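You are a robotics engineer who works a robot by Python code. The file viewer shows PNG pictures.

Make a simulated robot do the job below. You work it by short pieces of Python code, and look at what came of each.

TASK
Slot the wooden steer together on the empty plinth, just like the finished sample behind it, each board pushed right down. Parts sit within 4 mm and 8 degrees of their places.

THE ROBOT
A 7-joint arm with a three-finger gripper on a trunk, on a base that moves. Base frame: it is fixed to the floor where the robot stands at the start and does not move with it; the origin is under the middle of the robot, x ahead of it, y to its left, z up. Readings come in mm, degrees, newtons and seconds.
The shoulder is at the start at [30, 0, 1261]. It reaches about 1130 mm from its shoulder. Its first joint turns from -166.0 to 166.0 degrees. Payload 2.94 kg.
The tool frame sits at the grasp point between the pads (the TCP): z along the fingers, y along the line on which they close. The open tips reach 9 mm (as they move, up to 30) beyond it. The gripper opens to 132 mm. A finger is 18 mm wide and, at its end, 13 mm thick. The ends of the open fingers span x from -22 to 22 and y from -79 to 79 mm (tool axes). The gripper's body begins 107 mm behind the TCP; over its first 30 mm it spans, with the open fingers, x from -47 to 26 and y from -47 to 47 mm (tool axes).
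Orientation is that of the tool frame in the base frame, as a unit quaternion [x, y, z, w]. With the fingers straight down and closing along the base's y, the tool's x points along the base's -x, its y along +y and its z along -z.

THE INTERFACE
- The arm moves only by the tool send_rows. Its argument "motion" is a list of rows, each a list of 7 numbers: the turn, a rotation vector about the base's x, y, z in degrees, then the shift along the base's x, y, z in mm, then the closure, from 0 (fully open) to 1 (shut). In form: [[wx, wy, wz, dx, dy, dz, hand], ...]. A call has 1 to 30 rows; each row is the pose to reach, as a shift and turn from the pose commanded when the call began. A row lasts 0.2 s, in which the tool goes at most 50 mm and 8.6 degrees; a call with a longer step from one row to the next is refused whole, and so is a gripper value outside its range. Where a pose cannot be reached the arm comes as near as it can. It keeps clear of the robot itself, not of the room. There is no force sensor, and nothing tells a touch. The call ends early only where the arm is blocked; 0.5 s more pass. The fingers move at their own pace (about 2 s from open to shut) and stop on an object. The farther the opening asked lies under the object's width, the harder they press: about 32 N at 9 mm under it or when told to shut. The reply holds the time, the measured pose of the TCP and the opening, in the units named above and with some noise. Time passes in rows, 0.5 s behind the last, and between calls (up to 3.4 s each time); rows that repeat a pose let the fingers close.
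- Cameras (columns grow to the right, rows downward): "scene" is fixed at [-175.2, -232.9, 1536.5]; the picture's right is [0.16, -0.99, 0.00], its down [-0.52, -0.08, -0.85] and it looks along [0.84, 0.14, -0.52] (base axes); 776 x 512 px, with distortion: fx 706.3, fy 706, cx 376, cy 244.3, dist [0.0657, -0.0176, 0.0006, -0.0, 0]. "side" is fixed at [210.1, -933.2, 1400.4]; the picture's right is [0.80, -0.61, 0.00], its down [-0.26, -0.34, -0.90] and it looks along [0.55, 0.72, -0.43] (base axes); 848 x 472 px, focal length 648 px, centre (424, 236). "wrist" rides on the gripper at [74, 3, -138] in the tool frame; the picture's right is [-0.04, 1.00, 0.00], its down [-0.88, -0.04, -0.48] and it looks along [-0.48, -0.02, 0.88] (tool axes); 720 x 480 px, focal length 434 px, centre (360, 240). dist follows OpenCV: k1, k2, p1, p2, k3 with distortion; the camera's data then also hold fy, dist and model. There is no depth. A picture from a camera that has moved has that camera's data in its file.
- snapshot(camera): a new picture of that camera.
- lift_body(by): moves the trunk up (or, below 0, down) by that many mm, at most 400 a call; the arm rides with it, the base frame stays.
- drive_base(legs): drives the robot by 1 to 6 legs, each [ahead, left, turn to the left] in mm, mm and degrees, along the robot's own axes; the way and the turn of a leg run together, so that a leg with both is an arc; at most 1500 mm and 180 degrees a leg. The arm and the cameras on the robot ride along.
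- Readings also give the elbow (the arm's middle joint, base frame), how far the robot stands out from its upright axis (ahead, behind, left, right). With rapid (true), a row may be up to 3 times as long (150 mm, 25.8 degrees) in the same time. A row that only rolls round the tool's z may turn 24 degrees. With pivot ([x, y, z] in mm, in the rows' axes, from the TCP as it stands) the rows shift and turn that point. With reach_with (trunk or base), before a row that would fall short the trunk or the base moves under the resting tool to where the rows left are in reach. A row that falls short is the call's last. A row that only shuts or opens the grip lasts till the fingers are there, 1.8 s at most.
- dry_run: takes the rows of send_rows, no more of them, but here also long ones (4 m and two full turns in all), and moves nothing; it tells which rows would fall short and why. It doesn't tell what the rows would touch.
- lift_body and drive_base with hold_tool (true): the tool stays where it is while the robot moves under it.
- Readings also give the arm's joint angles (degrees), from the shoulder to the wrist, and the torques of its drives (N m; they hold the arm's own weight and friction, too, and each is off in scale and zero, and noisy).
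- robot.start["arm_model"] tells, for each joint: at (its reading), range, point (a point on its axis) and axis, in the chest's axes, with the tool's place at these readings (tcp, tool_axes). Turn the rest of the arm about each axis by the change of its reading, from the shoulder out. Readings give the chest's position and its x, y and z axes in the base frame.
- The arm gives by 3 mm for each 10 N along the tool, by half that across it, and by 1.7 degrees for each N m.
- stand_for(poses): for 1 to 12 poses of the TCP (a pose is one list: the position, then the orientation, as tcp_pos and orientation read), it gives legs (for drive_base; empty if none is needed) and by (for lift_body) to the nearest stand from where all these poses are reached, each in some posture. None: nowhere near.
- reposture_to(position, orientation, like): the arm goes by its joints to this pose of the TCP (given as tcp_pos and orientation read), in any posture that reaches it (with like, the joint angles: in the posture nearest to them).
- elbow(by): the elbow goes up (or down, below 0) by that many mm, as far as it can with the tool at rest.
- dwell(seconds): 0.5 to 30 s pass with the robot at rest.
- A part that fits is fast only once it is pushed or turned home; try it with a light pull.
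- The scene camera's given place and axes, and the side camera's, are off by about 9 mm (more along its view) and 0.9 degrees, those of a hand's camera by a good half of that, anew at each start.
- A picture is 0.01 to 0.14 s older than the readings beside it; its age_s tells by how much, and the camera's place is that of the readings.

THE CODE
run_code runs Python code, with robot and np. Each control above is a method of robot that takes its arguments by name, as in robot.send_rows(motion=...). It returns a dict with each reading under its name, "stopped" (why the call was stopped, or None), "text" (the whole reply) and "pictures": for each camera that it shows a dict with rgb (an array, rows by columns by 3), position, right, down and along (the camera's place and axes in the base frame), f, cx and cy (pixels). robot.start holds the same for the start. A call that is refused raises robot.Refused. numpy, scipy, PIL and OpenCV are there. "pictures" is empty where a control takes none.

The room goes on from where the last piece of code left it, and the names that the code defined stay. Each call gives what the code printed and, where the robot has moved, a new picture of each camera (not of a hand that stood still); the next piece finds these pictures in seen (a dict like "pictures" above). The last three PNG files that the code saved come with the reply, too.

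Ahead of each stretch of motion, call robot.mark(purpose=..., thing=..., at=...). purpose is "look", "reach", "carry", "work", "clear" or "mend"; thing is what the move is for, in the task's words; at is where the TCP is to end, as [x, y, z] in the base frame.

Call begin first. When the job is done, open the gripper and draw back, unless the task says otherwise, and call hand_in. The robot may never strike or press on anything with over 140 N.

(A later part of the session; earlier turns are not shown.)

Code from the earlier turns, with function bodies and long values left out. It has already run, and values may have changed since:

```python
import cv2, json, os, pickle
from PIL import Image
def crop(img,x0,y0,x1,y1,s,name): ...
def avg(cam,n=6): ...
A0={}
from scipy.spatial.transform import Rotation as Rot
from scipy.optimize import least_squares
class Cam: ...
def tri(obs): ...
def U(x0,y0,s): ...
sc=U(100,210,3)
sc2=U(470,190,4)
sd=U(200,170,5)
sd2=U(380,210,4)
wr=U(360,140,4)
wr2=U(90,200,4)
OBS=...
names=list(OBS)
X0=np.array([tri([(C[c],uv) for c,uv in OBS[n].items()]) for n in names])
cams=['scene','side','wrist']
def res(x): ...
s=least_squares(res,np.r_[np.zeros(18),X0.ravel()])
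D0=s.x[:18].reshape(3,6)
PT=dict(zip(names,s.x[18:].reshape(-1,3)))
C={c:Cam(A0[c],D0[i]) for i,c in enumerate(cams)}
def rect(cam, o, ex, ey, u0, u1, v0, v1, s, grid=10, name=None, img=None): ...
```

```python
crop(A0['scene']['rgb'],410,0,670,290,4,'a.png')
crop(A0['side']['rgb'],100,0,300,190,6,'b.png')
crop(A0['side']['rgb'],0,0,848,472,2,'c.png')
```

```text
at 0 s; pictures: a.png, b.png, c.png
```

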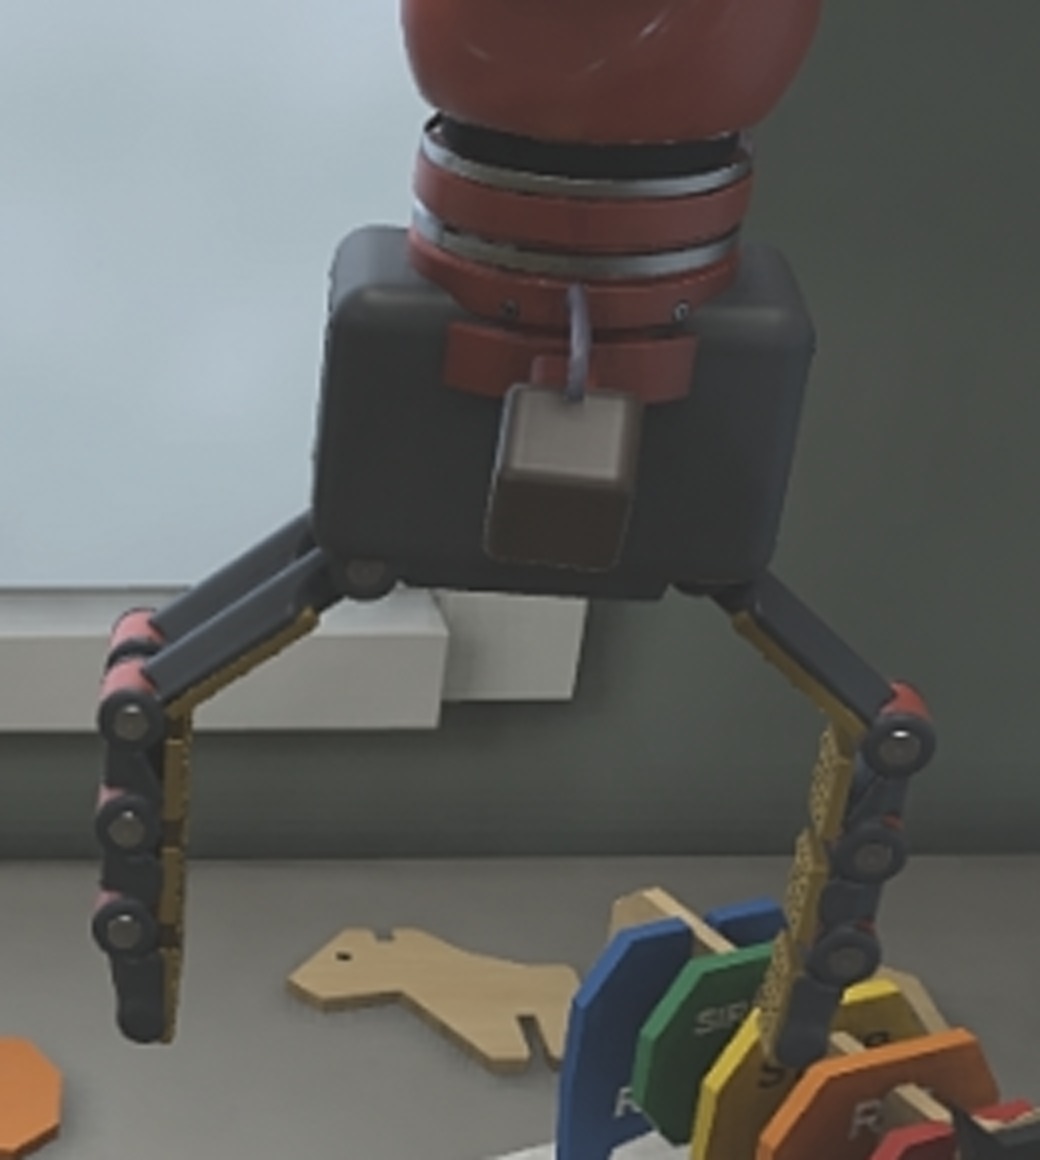

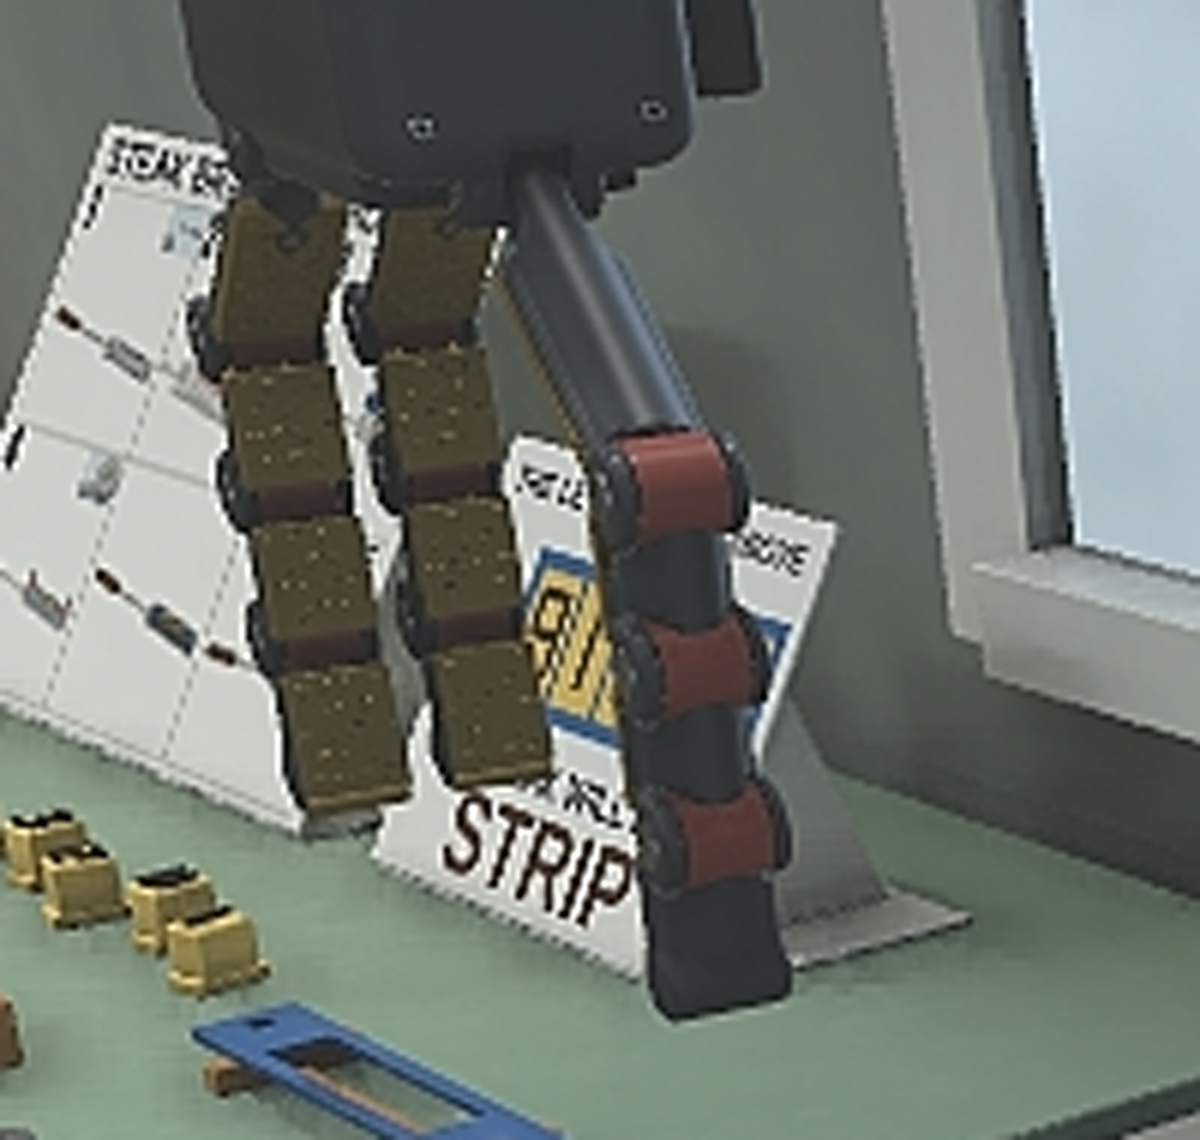

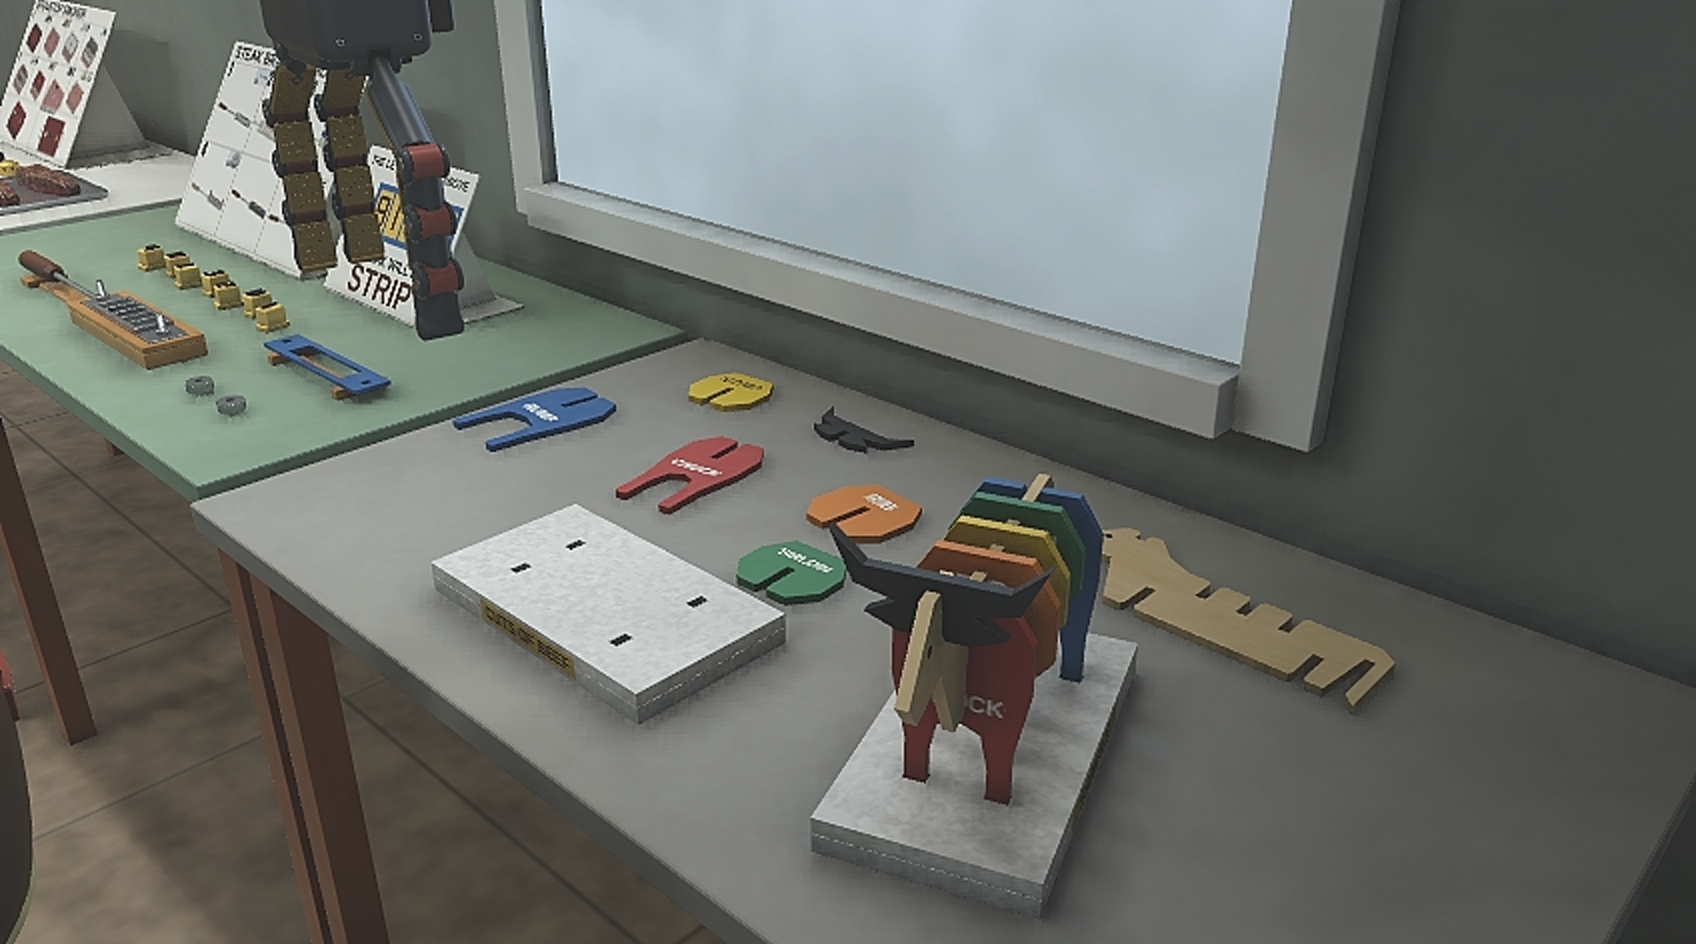

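```python
s3=U(410,0,4); s4=U(0,0,2)
def T2(a,b,w=None):
    o=[(C['scene'],a),(C['side'],b)]
    X=tri(o); return X,[np.round(c.proj(X)-uv,1) for c,uv in o]
print('sill top',T2(s3(447,629),s4(1222,384)))
print('sill bot',T2(s3(439,727),s4(1215,438)))
print('frame',T2(s3(572,698),s4(1308,451)))
print('horn tip L',T2(sc2(1032,260),sd2(585,296)))
print('horn tip R',T2(sc2(714,345),sd2(143,205)))
print('nose',T2(sc2(950,582),sd2(287,583)))
print('tail top',T2(sc2(412,130),sd2(570,109)))
for uv in [(156,217),(716,212),(60,467),(775,457)]: print(C['scene'].onz(np.array(uv,float),853.5))
for uv in [(195,505),(700,338),(1690,688)]: print(C['side'].onz(s4(*uv),853.5))
# sample: rectify on its mid plane
a=PT['sFR']-PT['sRR']; a[2]=0; a/=np.linalg.norm(a); l=np.cross([0,0,1],a)
So=(PT['sRR']+PT['sFR'])/2+l*70.7; print(So,a,l)
rect(C['scene'],So-l*4,a,[0,0,1],-160,200,-30,230,4,10,'a.png')
rect(C['side'],So+a*73,l,[0,0,1],-100,100,-30,230,4,10,'b.png');
rect(C['wrist'],So-l*4,a,[0,0,1],-160,200,-30,230,4,10,'c.png');
```

```text
sill top (array([1074.76, -317.03,  995.41]), [array([ 0., -0.]), array([-0.,  0.])])
sill bot (array([1072.94, -318.79,  946.35]), [array([ 0. , -0.3]), array([-0.1,  0.3])])
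frame (array([1113.6 , -382.58,  946.91]), [array([ 0. , -0.2]), array([-0.1,  0.2])])
horn tip L (array([ 636.42, -546.86, 1074.3 ]), [array([0. , 0.2]), array([ 0.1, -0.2])])
horn tip R (array([ 574.36, -443.88, 1074.21]), [array([-0.1, -1. ]), array([-0.4,  1. ])])
nose (array([ 562.32, -522.3 , 1004.23]), [array([-0. , -0.2]), array([-0.1,  0.2])])
tail top (array([ 798.22, -384.43, 1016.17]), [array([ 0. , -0.2]), array([-0.1,  0.2])])
[986.87 386.09 853.5 ]
[1186.02 -717.07  853.5 ]
[374.71 239.51 853.5 ]
[ 529.11 -626.36  853.5 ]
[375.12 265.57 853.5 ]
[980.61 379.86 853.5 ]
[1172.28 -681.74  853.5 ]
[ 711.83 -435.33  879.34] [-0.86 -0.5   0.  ] [ 0.5  -0.86  0.  ]
at 0 s; pictures: a.png, b.png, c.png
```

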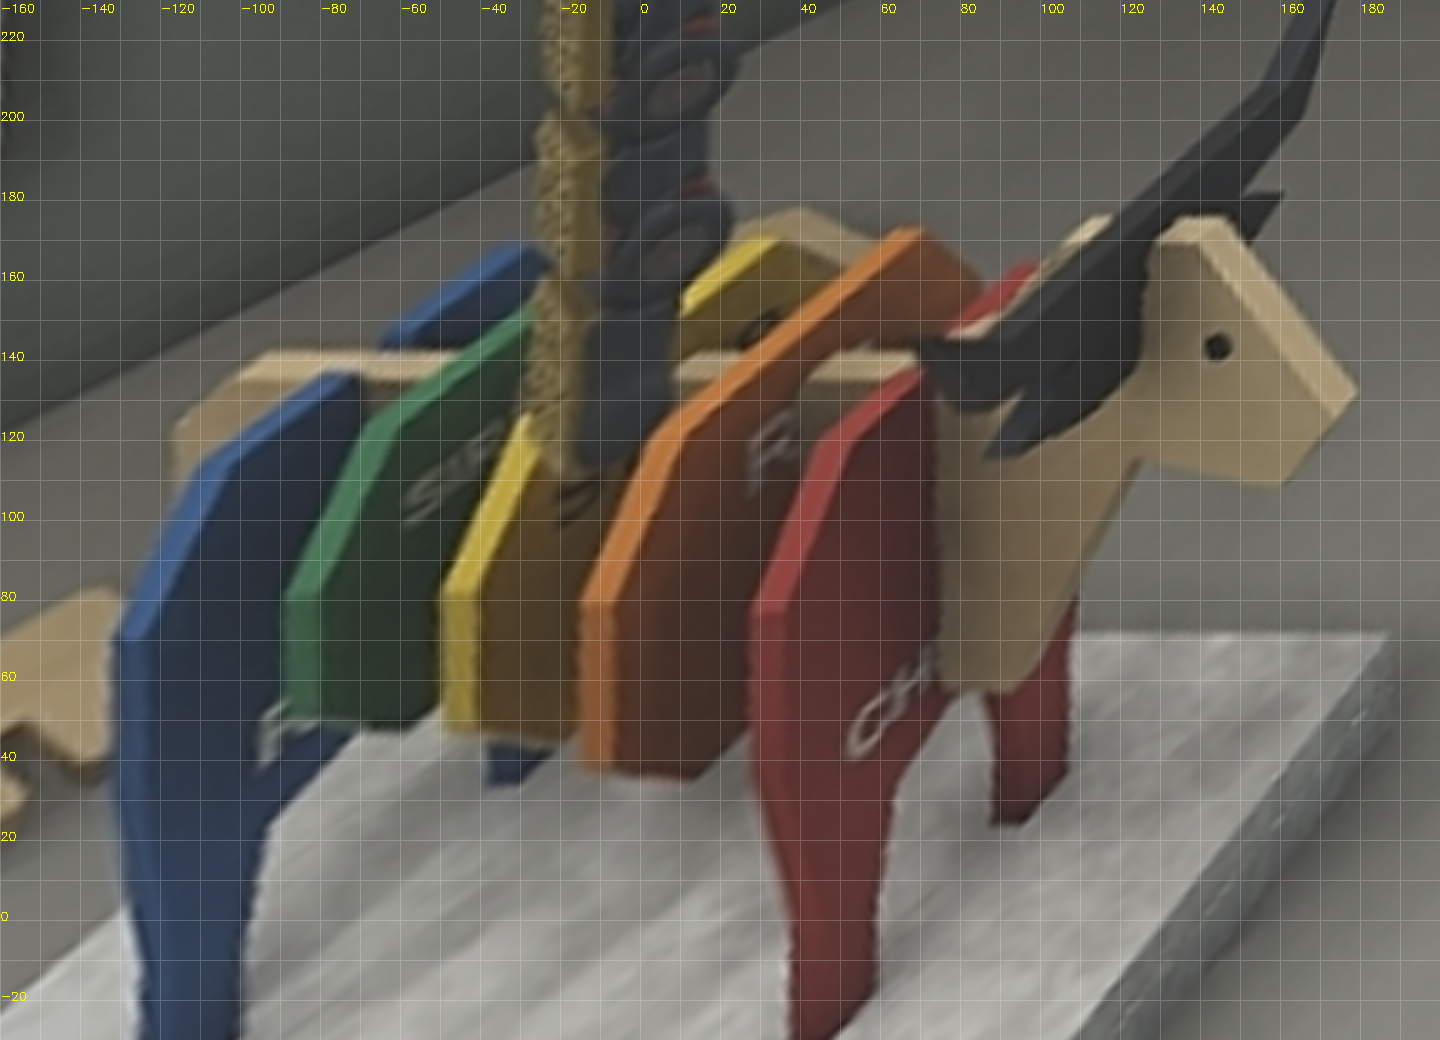

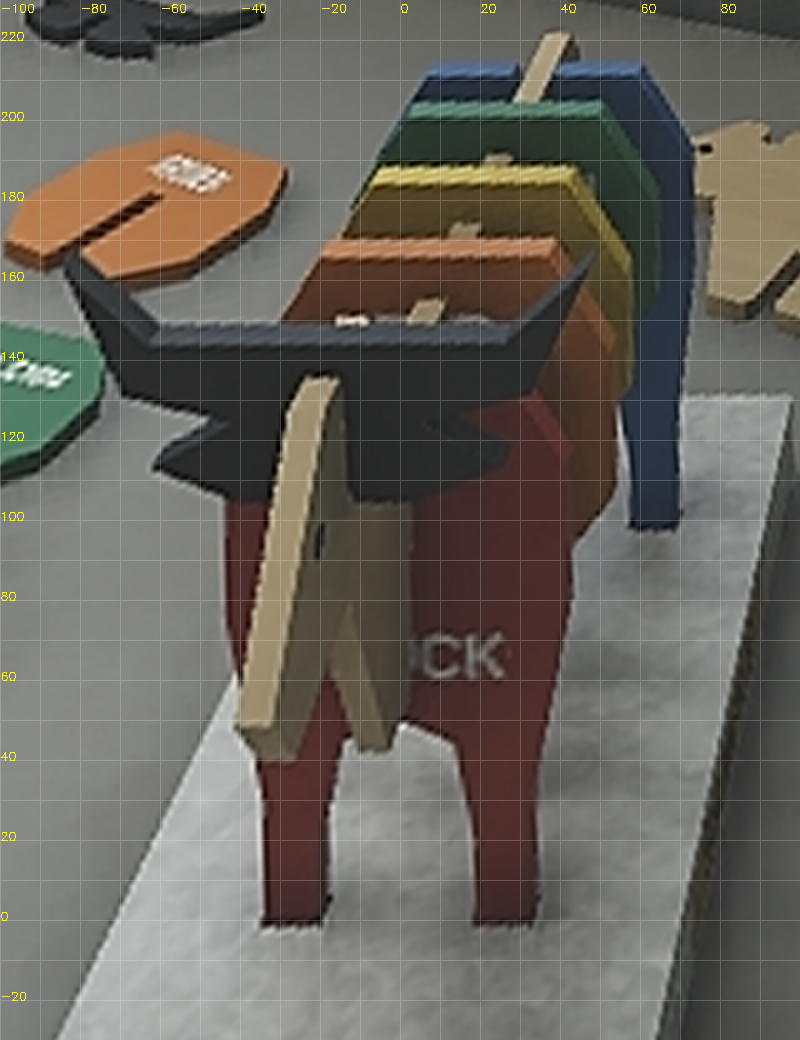

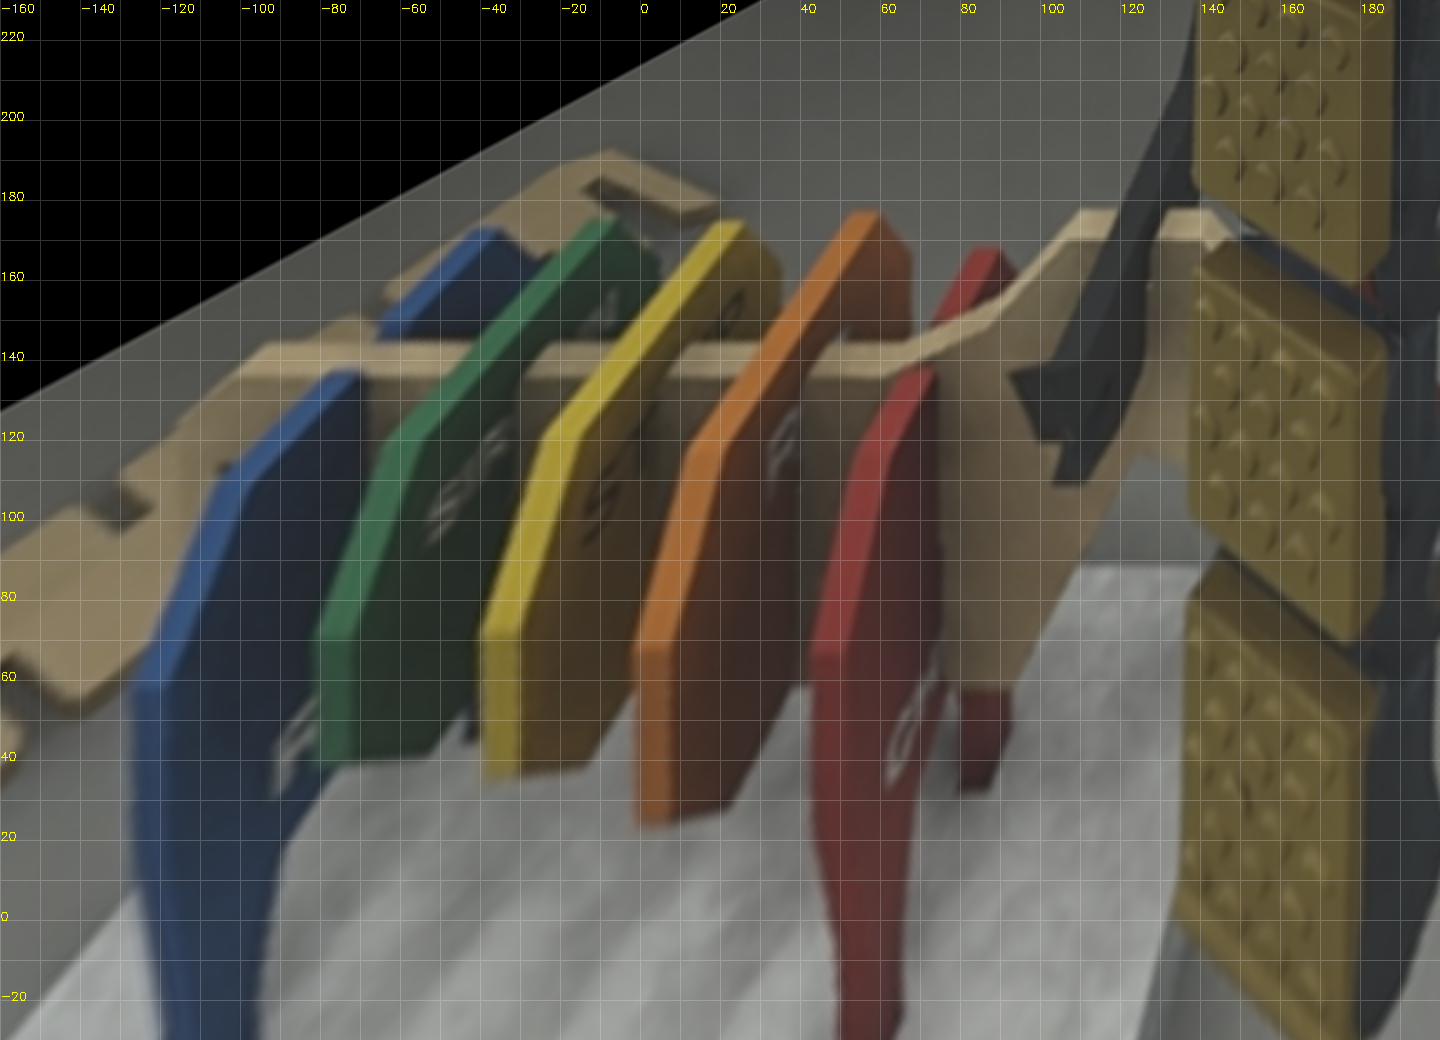

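```python
AM=robot.start['arm_model']
J0=np.array(AM['at']); JR=np.array(AM['range']); JP=np.array(AM['point']); JA=np.array(AM['axis']); JA=JA/np.linalg.norm(JA,axis=1,keepdims=True)
def orth(R):
    u,_,vt=np.linalg.svd(R); return u@vt
TR0=orth(np.array(AM['tool_axes']).T); TP0=np.array(AM['tcp'])
def rv(v): return Rot.from_rotvec(np.radians(v)).as_matrix()
def fk(q,base=(2.7,-1.8,0,1259.8)):
    Rb=rv([0,0,base[2]]); R=Rb.copy(); t=np.array([base[0]+1.6,base[1]+1.3,base[3]]); pts=[];axs=[]
    for i in range(7):
        pts.append(R@JP[i]+t); axs.append(R@JA[i])
        Ri=rv(JA[i]*(q[i]-J0[i])); t=t+R@(JP[i]-Ri@JP[i]); R=R@Ri
    return R@TP0+t,R@TR0,np.array(pts),np.array(axs)
def ik(p,R,q0,base,it=60,lim=True):
    q=np.array(q0,float)
    for k in range(it):
        pp,RR,pts,axs=fk(q,base)
        e=np.r_[(p-pp)/300,Rot.from_matrix(R@RR.T).as_rotvec()]
        if np.linalg.norm(e)<1e-4: break
        J=np.vstack([np.cross(axs,pp-pts).T/300,axs.T])
        dq=np.degrees(J.T@np.linalg.solve(J@J.T+1e-4*np.eye(6),e)); m=np.abs(dq).max()
        if m>15: dq*=15/m
        q=q+dq
        if lim: q=np.clip(q,JR[:,0],JR[:,1])
    return q,np.linalg.norm(e)*300
def RZX(z,x):
    z=np.array(z,float); z/=np.linalg.norm(z); x=np.array(x,float); x=x-z*(x@z); x/=np.linalg.norm(x)
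    return np.array([x,np.cross(z,x),z]).T
EZ=np.array([0,0,1.])
Po=(PT['pFL']+PT['pFR']+PT['pNL']+PT['pNR'])/4
Pa=(PT['pFL']+PT['pNL']-PT['pFR']-PT['pNR']); Pa[2]=0; Pa/=np.linalg.norm(Pa); Pl=np.cross(EZ,Pa)
print(Po,Pa,Pl)
for n in ['hFL','hNL','hFR','hNR']: print(n,(PT[n]-Po)@Pa,(PT[n]-Po)@Pl)
def path(p0,R0,p1,R1,n=20,rvv=None):
    w=Rot.from_matrix(R1@R0.T).as_rotvec() if rvv is None else np.radians(rvv)
    return [(p0+(p1-p0)*t,Rot.from_rotvec(w*t).as_matrix()@R0) for t in np.linspace(0,1,n+1)[1:]]
def follow(ps,q,base,lim=False):
    qs=[];es=[]
    for p,R in ps:
        q,e=ik(p,R,q,base,lim=lim); qs.append(q); es.append(e)
    return np.array(qs),np.array(es)
Rn=RZX([0,0,-1],[-1,0,0]); p0=np.array(robot.start['tcp_pos'])
Hup=RZX(-Pa,EZ); Hdn=RZX(-Pa,-EZ)
for base in [(2.7,-1.8,0,1259.8),(130,-100,0,1259.8)]:
  print(base)
  for nm,rot in [('CN',0),('CF+',180),('CF-',-180)]:
    pg=np.array([745,265,875.]); Rg=rv([0,0,rot])@Rn
    qs,es=follow(path(p0,Rn,pg,Rg,rvv=[0,0,rot]),J0,base); print(nm,qs[-1],es.max())
    ph=Po-Pa*55+EZ*100
    qs2,es=follow(path(pg+EZ*100,Rg,ph,Hdn if rot==0 else Hup),qs[-1],base); print('   H',qs2[-1],es.max(),np.abs(qs2).max(0))
```

```text
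[ 587.25 -126.46  879.33] [-0.17  0.98  0.  ] [-0.98 -0.17  0.  ]
hFL 70.63433423622267 -26.408407105955067
hNL 70.67189387654663 26.4852838482329
hFR -70.41071103157705 -36.44493353698068
hNR -70.43257376295064 36.68856248560618
(2.7, -1.8, 0, 1259.8)
CN [-20.33  61.02  15.57  54.43   0.14  49.12  20.24] 0.008679159842590958
   H [ -9.09  41.28  55.84  65.75 -90.79  89.67 162.71] 0.02920050821527197 [ 21.49  48.35  55.84  79.45  90.79  89.67 162.71]
CF+ [ -20.33   61.03   15.59   54.39    0.14   49.14 -159.77] 0.008696836169315535
   H [ -9.09  41.24  55.88  65.73 -90.79  89.67 -17.3 ] 0.02917584632752558 [ 21.48  48.35  55.88  79.42  90.79  89.67 153.01]
CF- [-20.33  61.05  15.54  54.43   0.14  49.13 200.23] 0.008685557914919043
   H [ -9.09  41.28  55.8   65.8  -90.79  89.67 342.72] 0.029214984343490544 [ 21.48  48.38  55.8   79.47  90.79  89.67 342.72]
(130, -100, 0, 1259.8)
CN [-31.73  48.93  24.17  67.29   0.21  39.73  31.57] 0.006164724160006296
   H [-24.83  34.53  60.47  78.83 -75.19  91.5  173.88] 0.024425155866421622 [ 37.06  36.99  60.47  88.7   75.19  91.5  173.88]
CF+ [ -31.72   48.9    24.24   67.21    0.21   39.75 -148.44] 0.006202226341778816
   H [-24.83  34.46  60.57  78.76 -75.19  91.51  -6.15] 0.02437560359510377 [ 37.05  36.96  60.57  88.63  75.19  91.51 139.81]
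CF- [-31.72  48.97  24.09  67.33   0.21  39.72 211.56] 0.006140790807590547
   H [-24.83  34.57  60.37  78.92 -75.18  91.5  353.91] 0.024456532121968348 [ 37.05  37.04  60.37  88.77  75.18  91.5  353.91]
at 0 s; pictures: none, as the robot has not moved
```

```python
def bf(x,y,yaw,z=861.5):
    c,s=np.cos(np.radians(yaw)),np.sin(np.radians(yaw))
    return np.array([x,y,z]),np.array([s,-c,0]),np.array([c,s,0])
POSE0={'rump':(636.5,257,4),'chuck':(701.5,23.5,18.4),'rib':(857,-115,2),'sirloin':(739,-165,13),'strip':(914,202,13),'horns':(945,31,7),'spine':(931,-438,9.8)}
a=[rect(C['scene'],*bf(*POSE0[n]),-60,60,-12,165,6,10) for n in ['rump','chuck']]
Image.fromarray(np.hstack(a)).save('a.png')
a=[rect(C['scene'],*bf(*POSE0[n]),-65,65,-65,55,5.5,10) for n in ['rib','sirloin','strip','horns']]
Image.fromarray(np.vstack([np.hstack(a[:2]),np.hstack(a[2:])])).save('b.png')
a=[rect(C['wrist'],*bf(*POSE0[n]),-65,65,-65,55,4,10) for n in ['rib','sirloin','horns']]
b=rect(C['side'],*bf(*POSE0['spine']),-190,135,-15,125,4.8,10)
Image.fromarray(np.vstack([np.hstack(a),b[:,:1560]])).save('c.png')
```

```text
at 0 s; pictures: a.png, b.png, c.png
```

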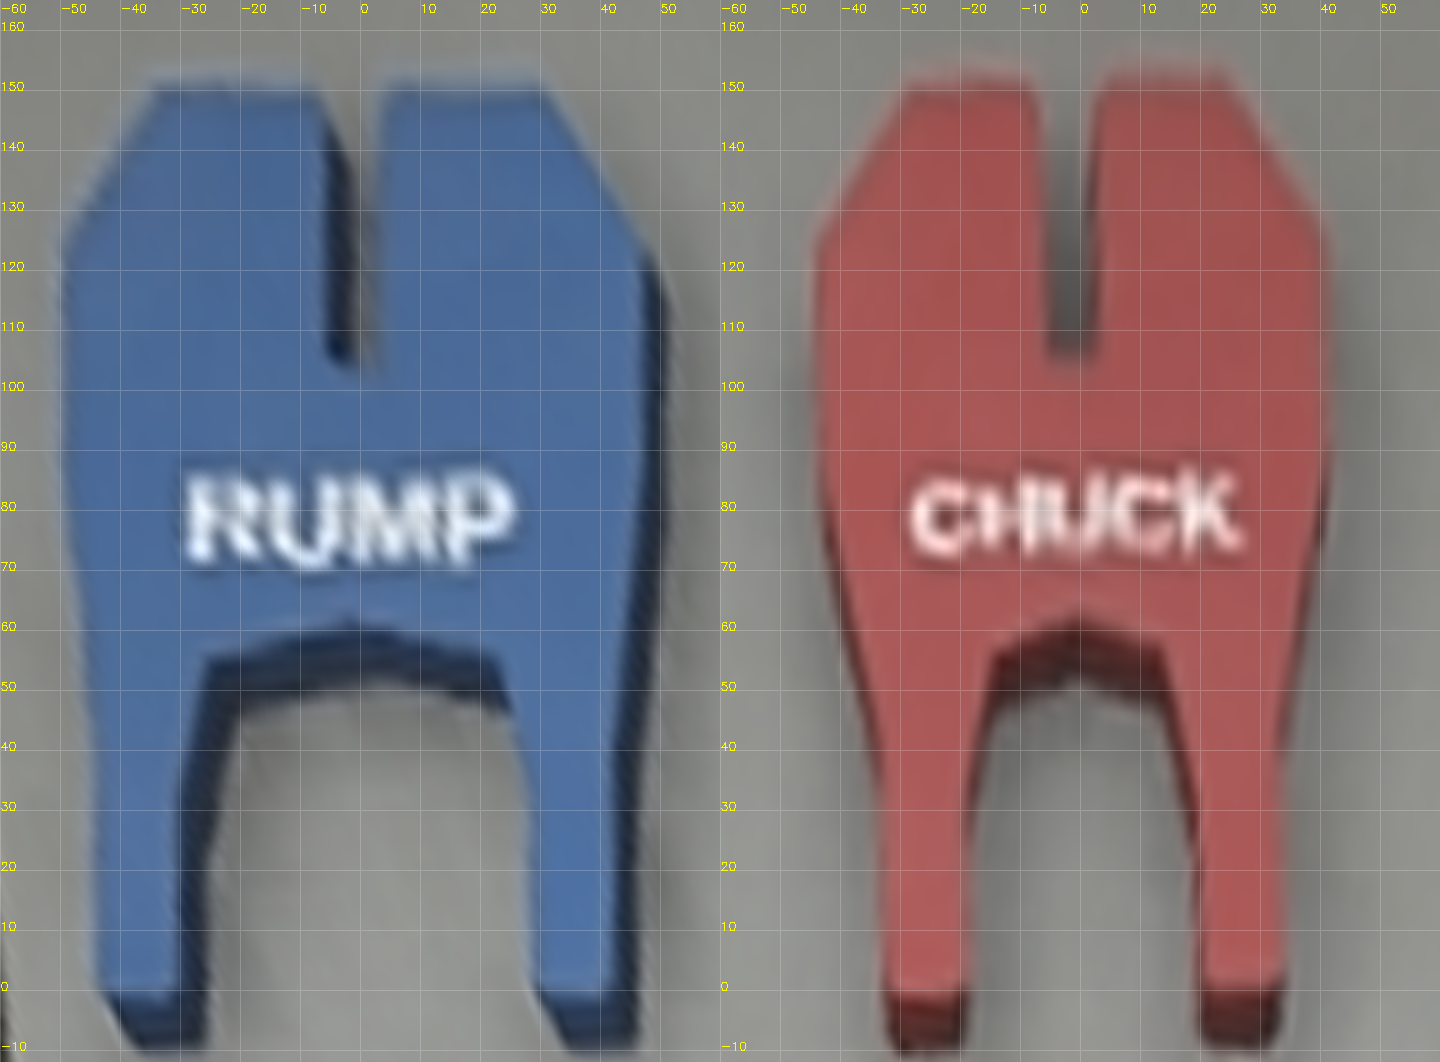

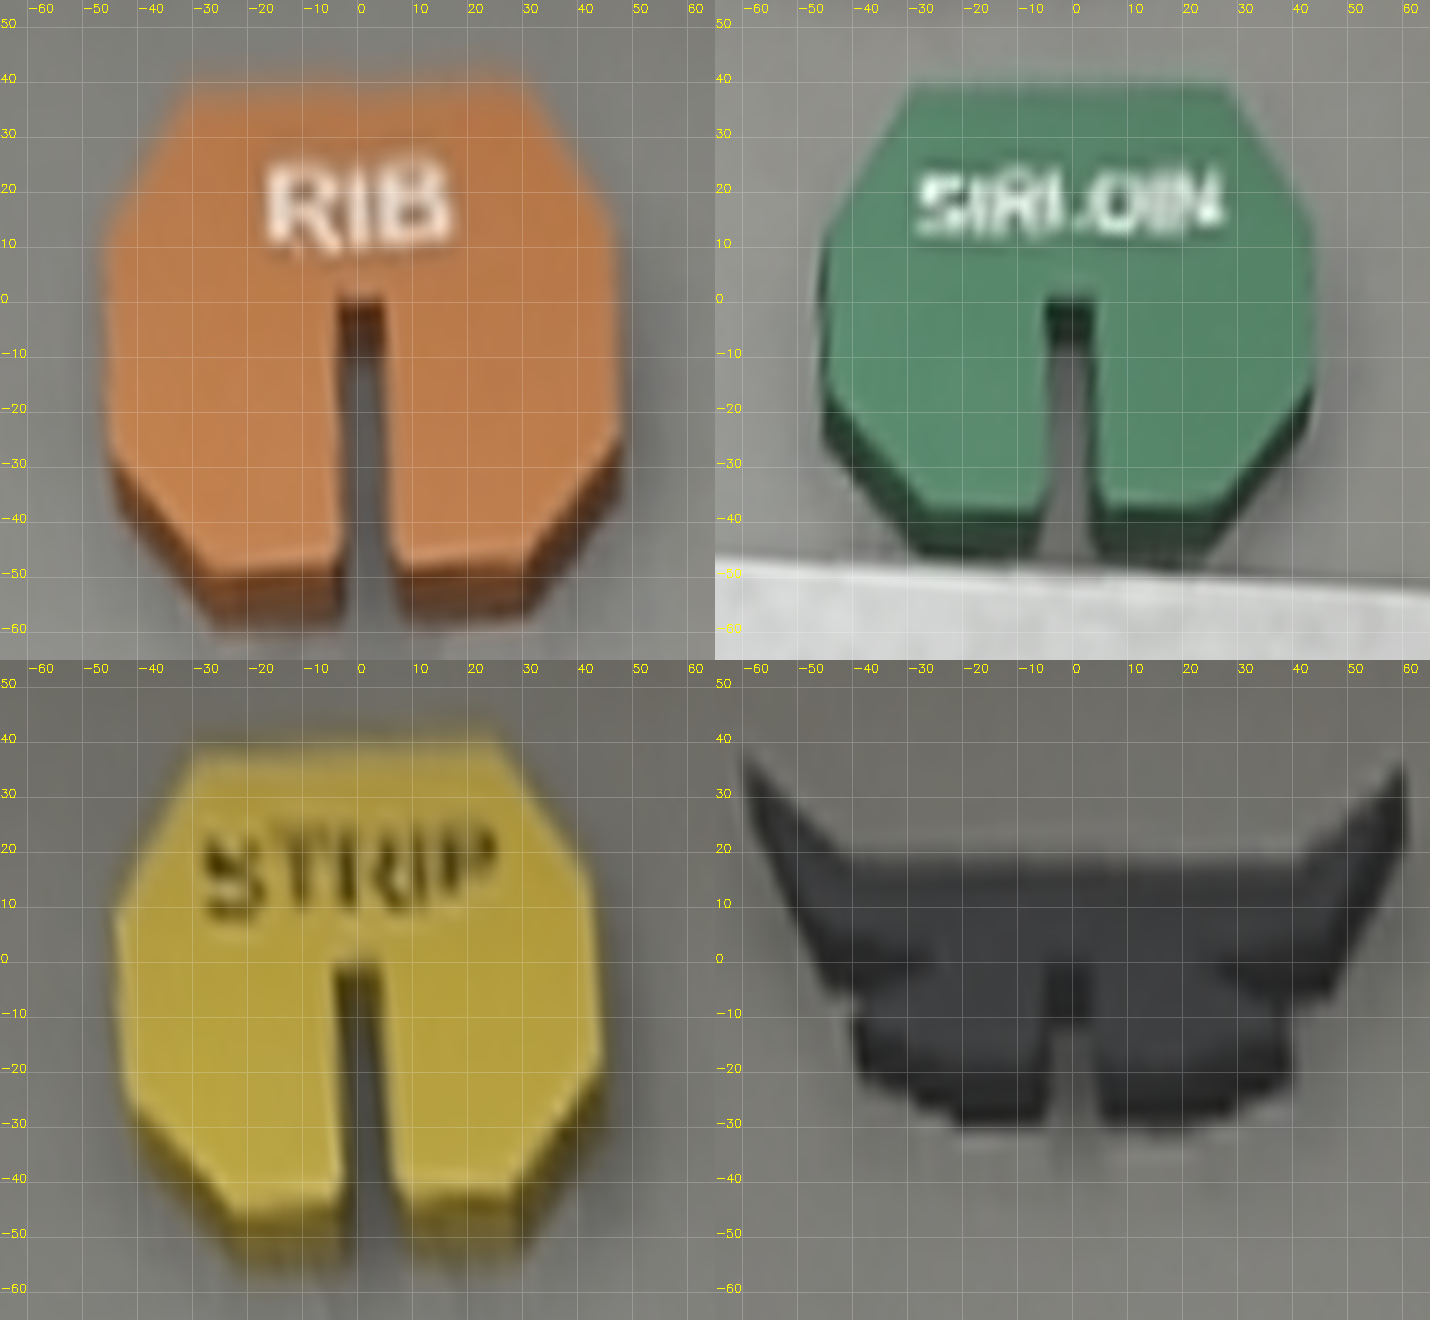

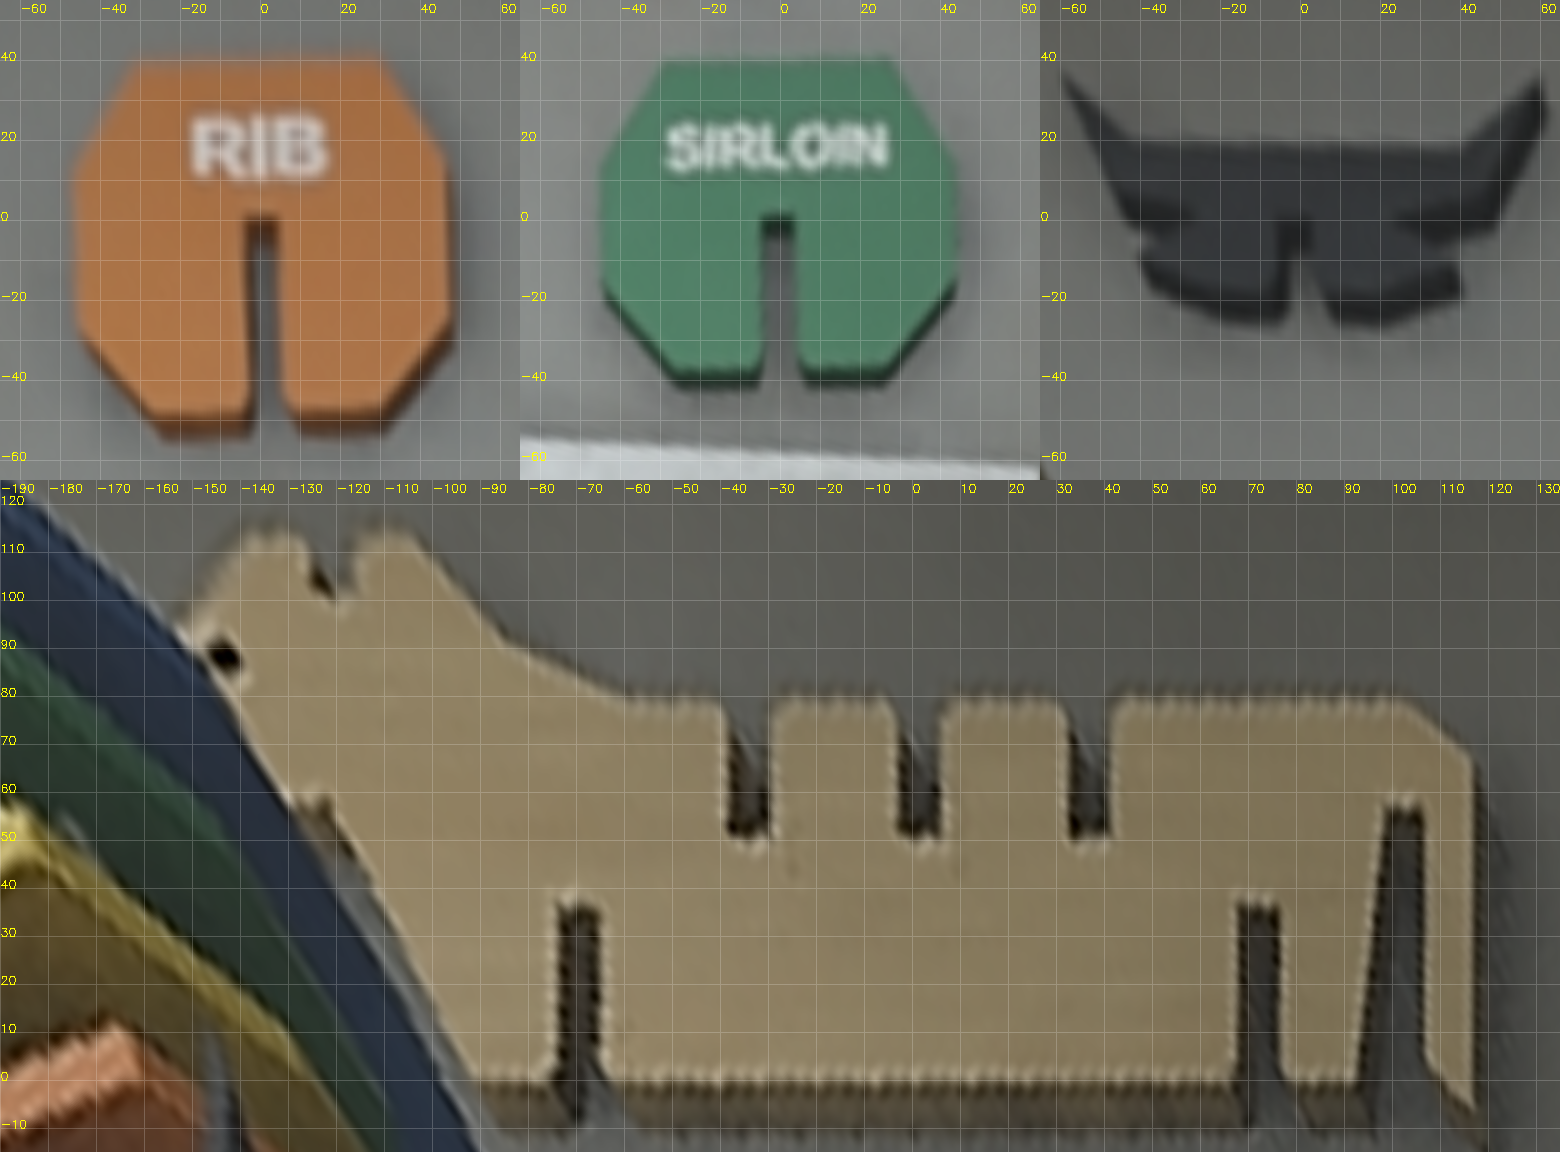

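```python
class S: pass
S.p=np.array(robot.start['tcp_pos'],float); S.R=Rot.from_quat(robot.start['orientation']).as_matrix(); S.c=0.0; S.last=robot.start
LOG=[]
def meas(r=None):
    r=r or S.last
    return np.array(r['tcp_pos'],float),Rot.from_quat(r['orientation']).as_matrix()
def rvec(R): return np.degrees(Rot.from_matrix(R).as_rotvec())
def report(r):
    p,R=meas(r)
    print('t',r['clock'],'stop',r['stopped'],'| p',p,'dp',p-S.p,'dR',rvec(R@S.R.T),'gap',r['finger_gap'],'\n  q',r['joint angles'],'tq',r['joint torques'],'base',r['robot x, y, heading'],'chest',r['chest position'][2])
def torows(poses):
    return [list(map(float,np.r_[rvec(R@S.R.T),p-S.p,c])) for p,R,c in poses]
def send(poses,quiet=False,**kw):
    for i in range(0,len(poses),30):
        ch=poses[i:i+30]
        r=robot.send_rows(motion=torows(ch),**kw)
        S.p,S.R,S.c=ch[-1][0].copy(),ch[-1][1].copy(),ch[-1][2]; S.last=r
        LOG.append((S.p.copy(),S.R.copy(),S.c,{k:v for k,v in r.items() if k!='pictures'}))
        if not quiet or r['stopped']: report(r)
        if r['stopped']: print(r['text']); return r
    return r
def timed(dense,vmax=45,wmax=8.0,ease=2.0,vend=None):
    # dense: list of (p,R,c) incl. start; resample with soft start and end
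    d=[0]
    for (p0,R0,_),(p1,R1,_) in zip(dense[:-1],dense[1:]):
        d.append(d[-1]+max(np.linalg.norm(p1-p0)/vmax,np.linalg.norm(rvec(R1@R0.T))/wmax,1e-6))
    d=np.array(d); L=d[-1]; e=min(ease,max(L,1e-3)); n=int(np.ceil(L+e)); t=np.linspace(0,n,2001)
    v=np.clip(np.minimum(t,n-t)/e,0,1); s=np.cumsum(v); s=s/s[-1]*L
    out=[]
    for k in range(1,n+1):
        sk=np.interp(k,t,s); i=min(np.searchsorted(d,sk,'right')-1,len(d)-2); f=np.clip((sk-d[i])/(d[i+1]-d[i]),0,1)
        (p0,R0,c0),(p1,R1,c1)=dense[i],dense[i+1]
        out.append((p0+(p1-p0)*f,rv(rvec(R1@R0.T)*f)@R0,c0+(c1-c0)*f))
    out[-1]=dense[-1]
    return out
def seg(p0,R0,c0,p1,R1,c1,n=40,w=None):
    w=rvec(R1@R0.T) if w is None else np.array(w,float)
    return [(p0+(p1-p0)*t,rv(w*t)@R0,c0+(c1-c0)*t) for t in np.linspace(0,1,n+1)]
def line(p,R=None,c=None,w=None,**kw):
    return timed(seg(S.p,S.R,S.c,np.array(p,float),S.R if R is None else R,S.c if c is None else c,w=w),**kw)
def dry(poses):
    idx=np.unique(np.linspace(0,len(poses)-1,min(30,len(poses))).round().astype(int))
    r=robot.dry_run(motion=torows([poses[i] for i in idx])); print(r['text'])
def shot(cam='wrist',n=4):
    q,r=avg(cam,n); q['cmd']=(S.p.copy(),S.R.copy()); q['meas']=meas(); q['gap']=S.last['finger_gap']; return q
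o,eu,ev=bf(*POSE0['rump'])
pg=o+ev*104-eu*1.0; pg[2]=965
Rg=RZX([0,0,-1],ev)
ps=line(pg,Rg,0.14,w=None if False else np.array([0,0,184.]))
# blend exact end orientation
dense=seg(S.p,S.R,0,pg,Rg,0.14,w=[0,0,184.]); err=rvec(Rg@dense[-1][1].T)
dense=[(p,rv(err*i/40)@R,c) for i,(p,R,c) in enumerate(dense)]
ps=timed(dense); print(len(ps)); dry(ps)
robot.mark(purpose='reach',thing='rump board',at=[float(pg[0]),float(pg[1]),875.])
r=send(ps); print(r['pictures'].keys())
V={}; V['w0']=A0['wrist']; V['w1']=shot(); print(V['w1']['position'],V['w1']['along'])
```

```text
25
would fall short: row 24, 25 (row 24: joint 7 at its end (1 is at the shoulder); short by 2.0 mm and 25.0 degrees; another posture of the arm reaches the last pose; with reach_with the robot looks for a place from which the rows are in reach)
t 6.7 stop None | p [737.9 266.1 967.7] dp [-2.28  0.85  2.7 ] dR [-0.    0.11 -0.1 ] gap 113.7 
  q [-20.5, 50.3, 16.1, 60.2, 0.0, 53.2, -163.4] tq [-0.8, -37.17, -30.92, -12.28, 0.26, 0.04, -0.07] base [2.7, -1.8, -0.0] chest 1260.7
dict_keys([])
[ 813.9  267.  1105.9] [-0.48 -0.01 -0.88]
at 7 s; pictures: scene, wrist, side
```

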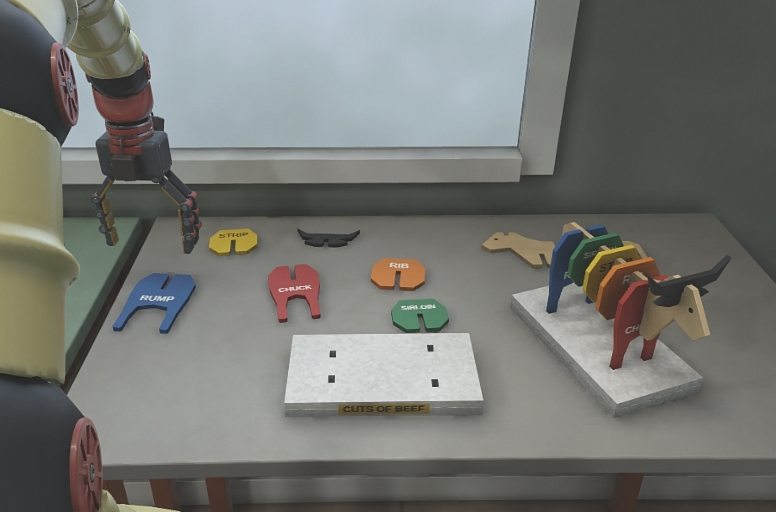

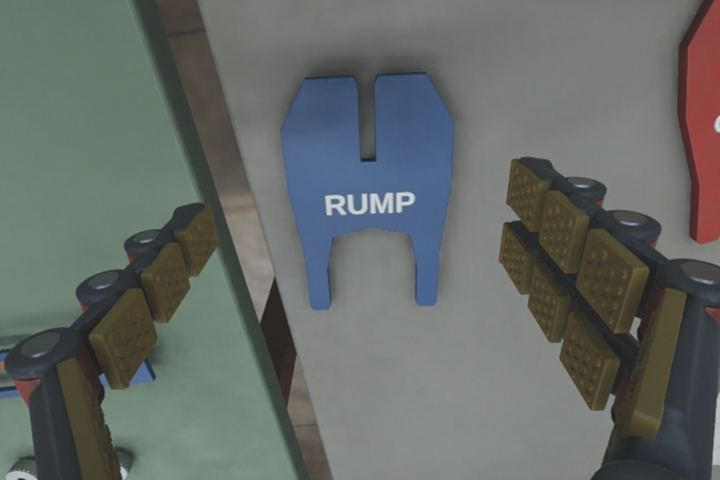

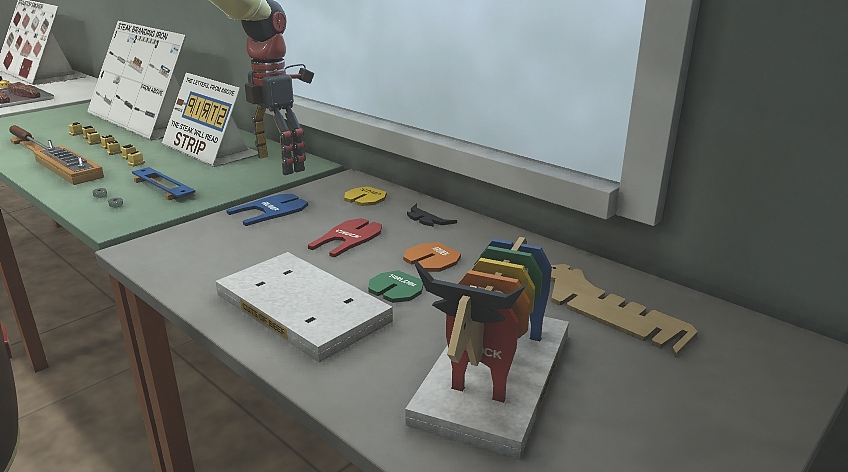

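```python
for c in ['scene','side']: V[c+'1']=shot(c,6)
cw=Cam(V['w1'],D0[2])
rect(cw,*bf(*POSE0['rump']),-60,60,-12,165,6,10,'a.png')
crop(V['w1']['rgb'],470,140,720,430,4,'b.png')
crop(V['w1']['rgb'],0,180,250,410,4,'c.png')
```

```text
at 7 s; pictures: a.png, b.png, c.png
```

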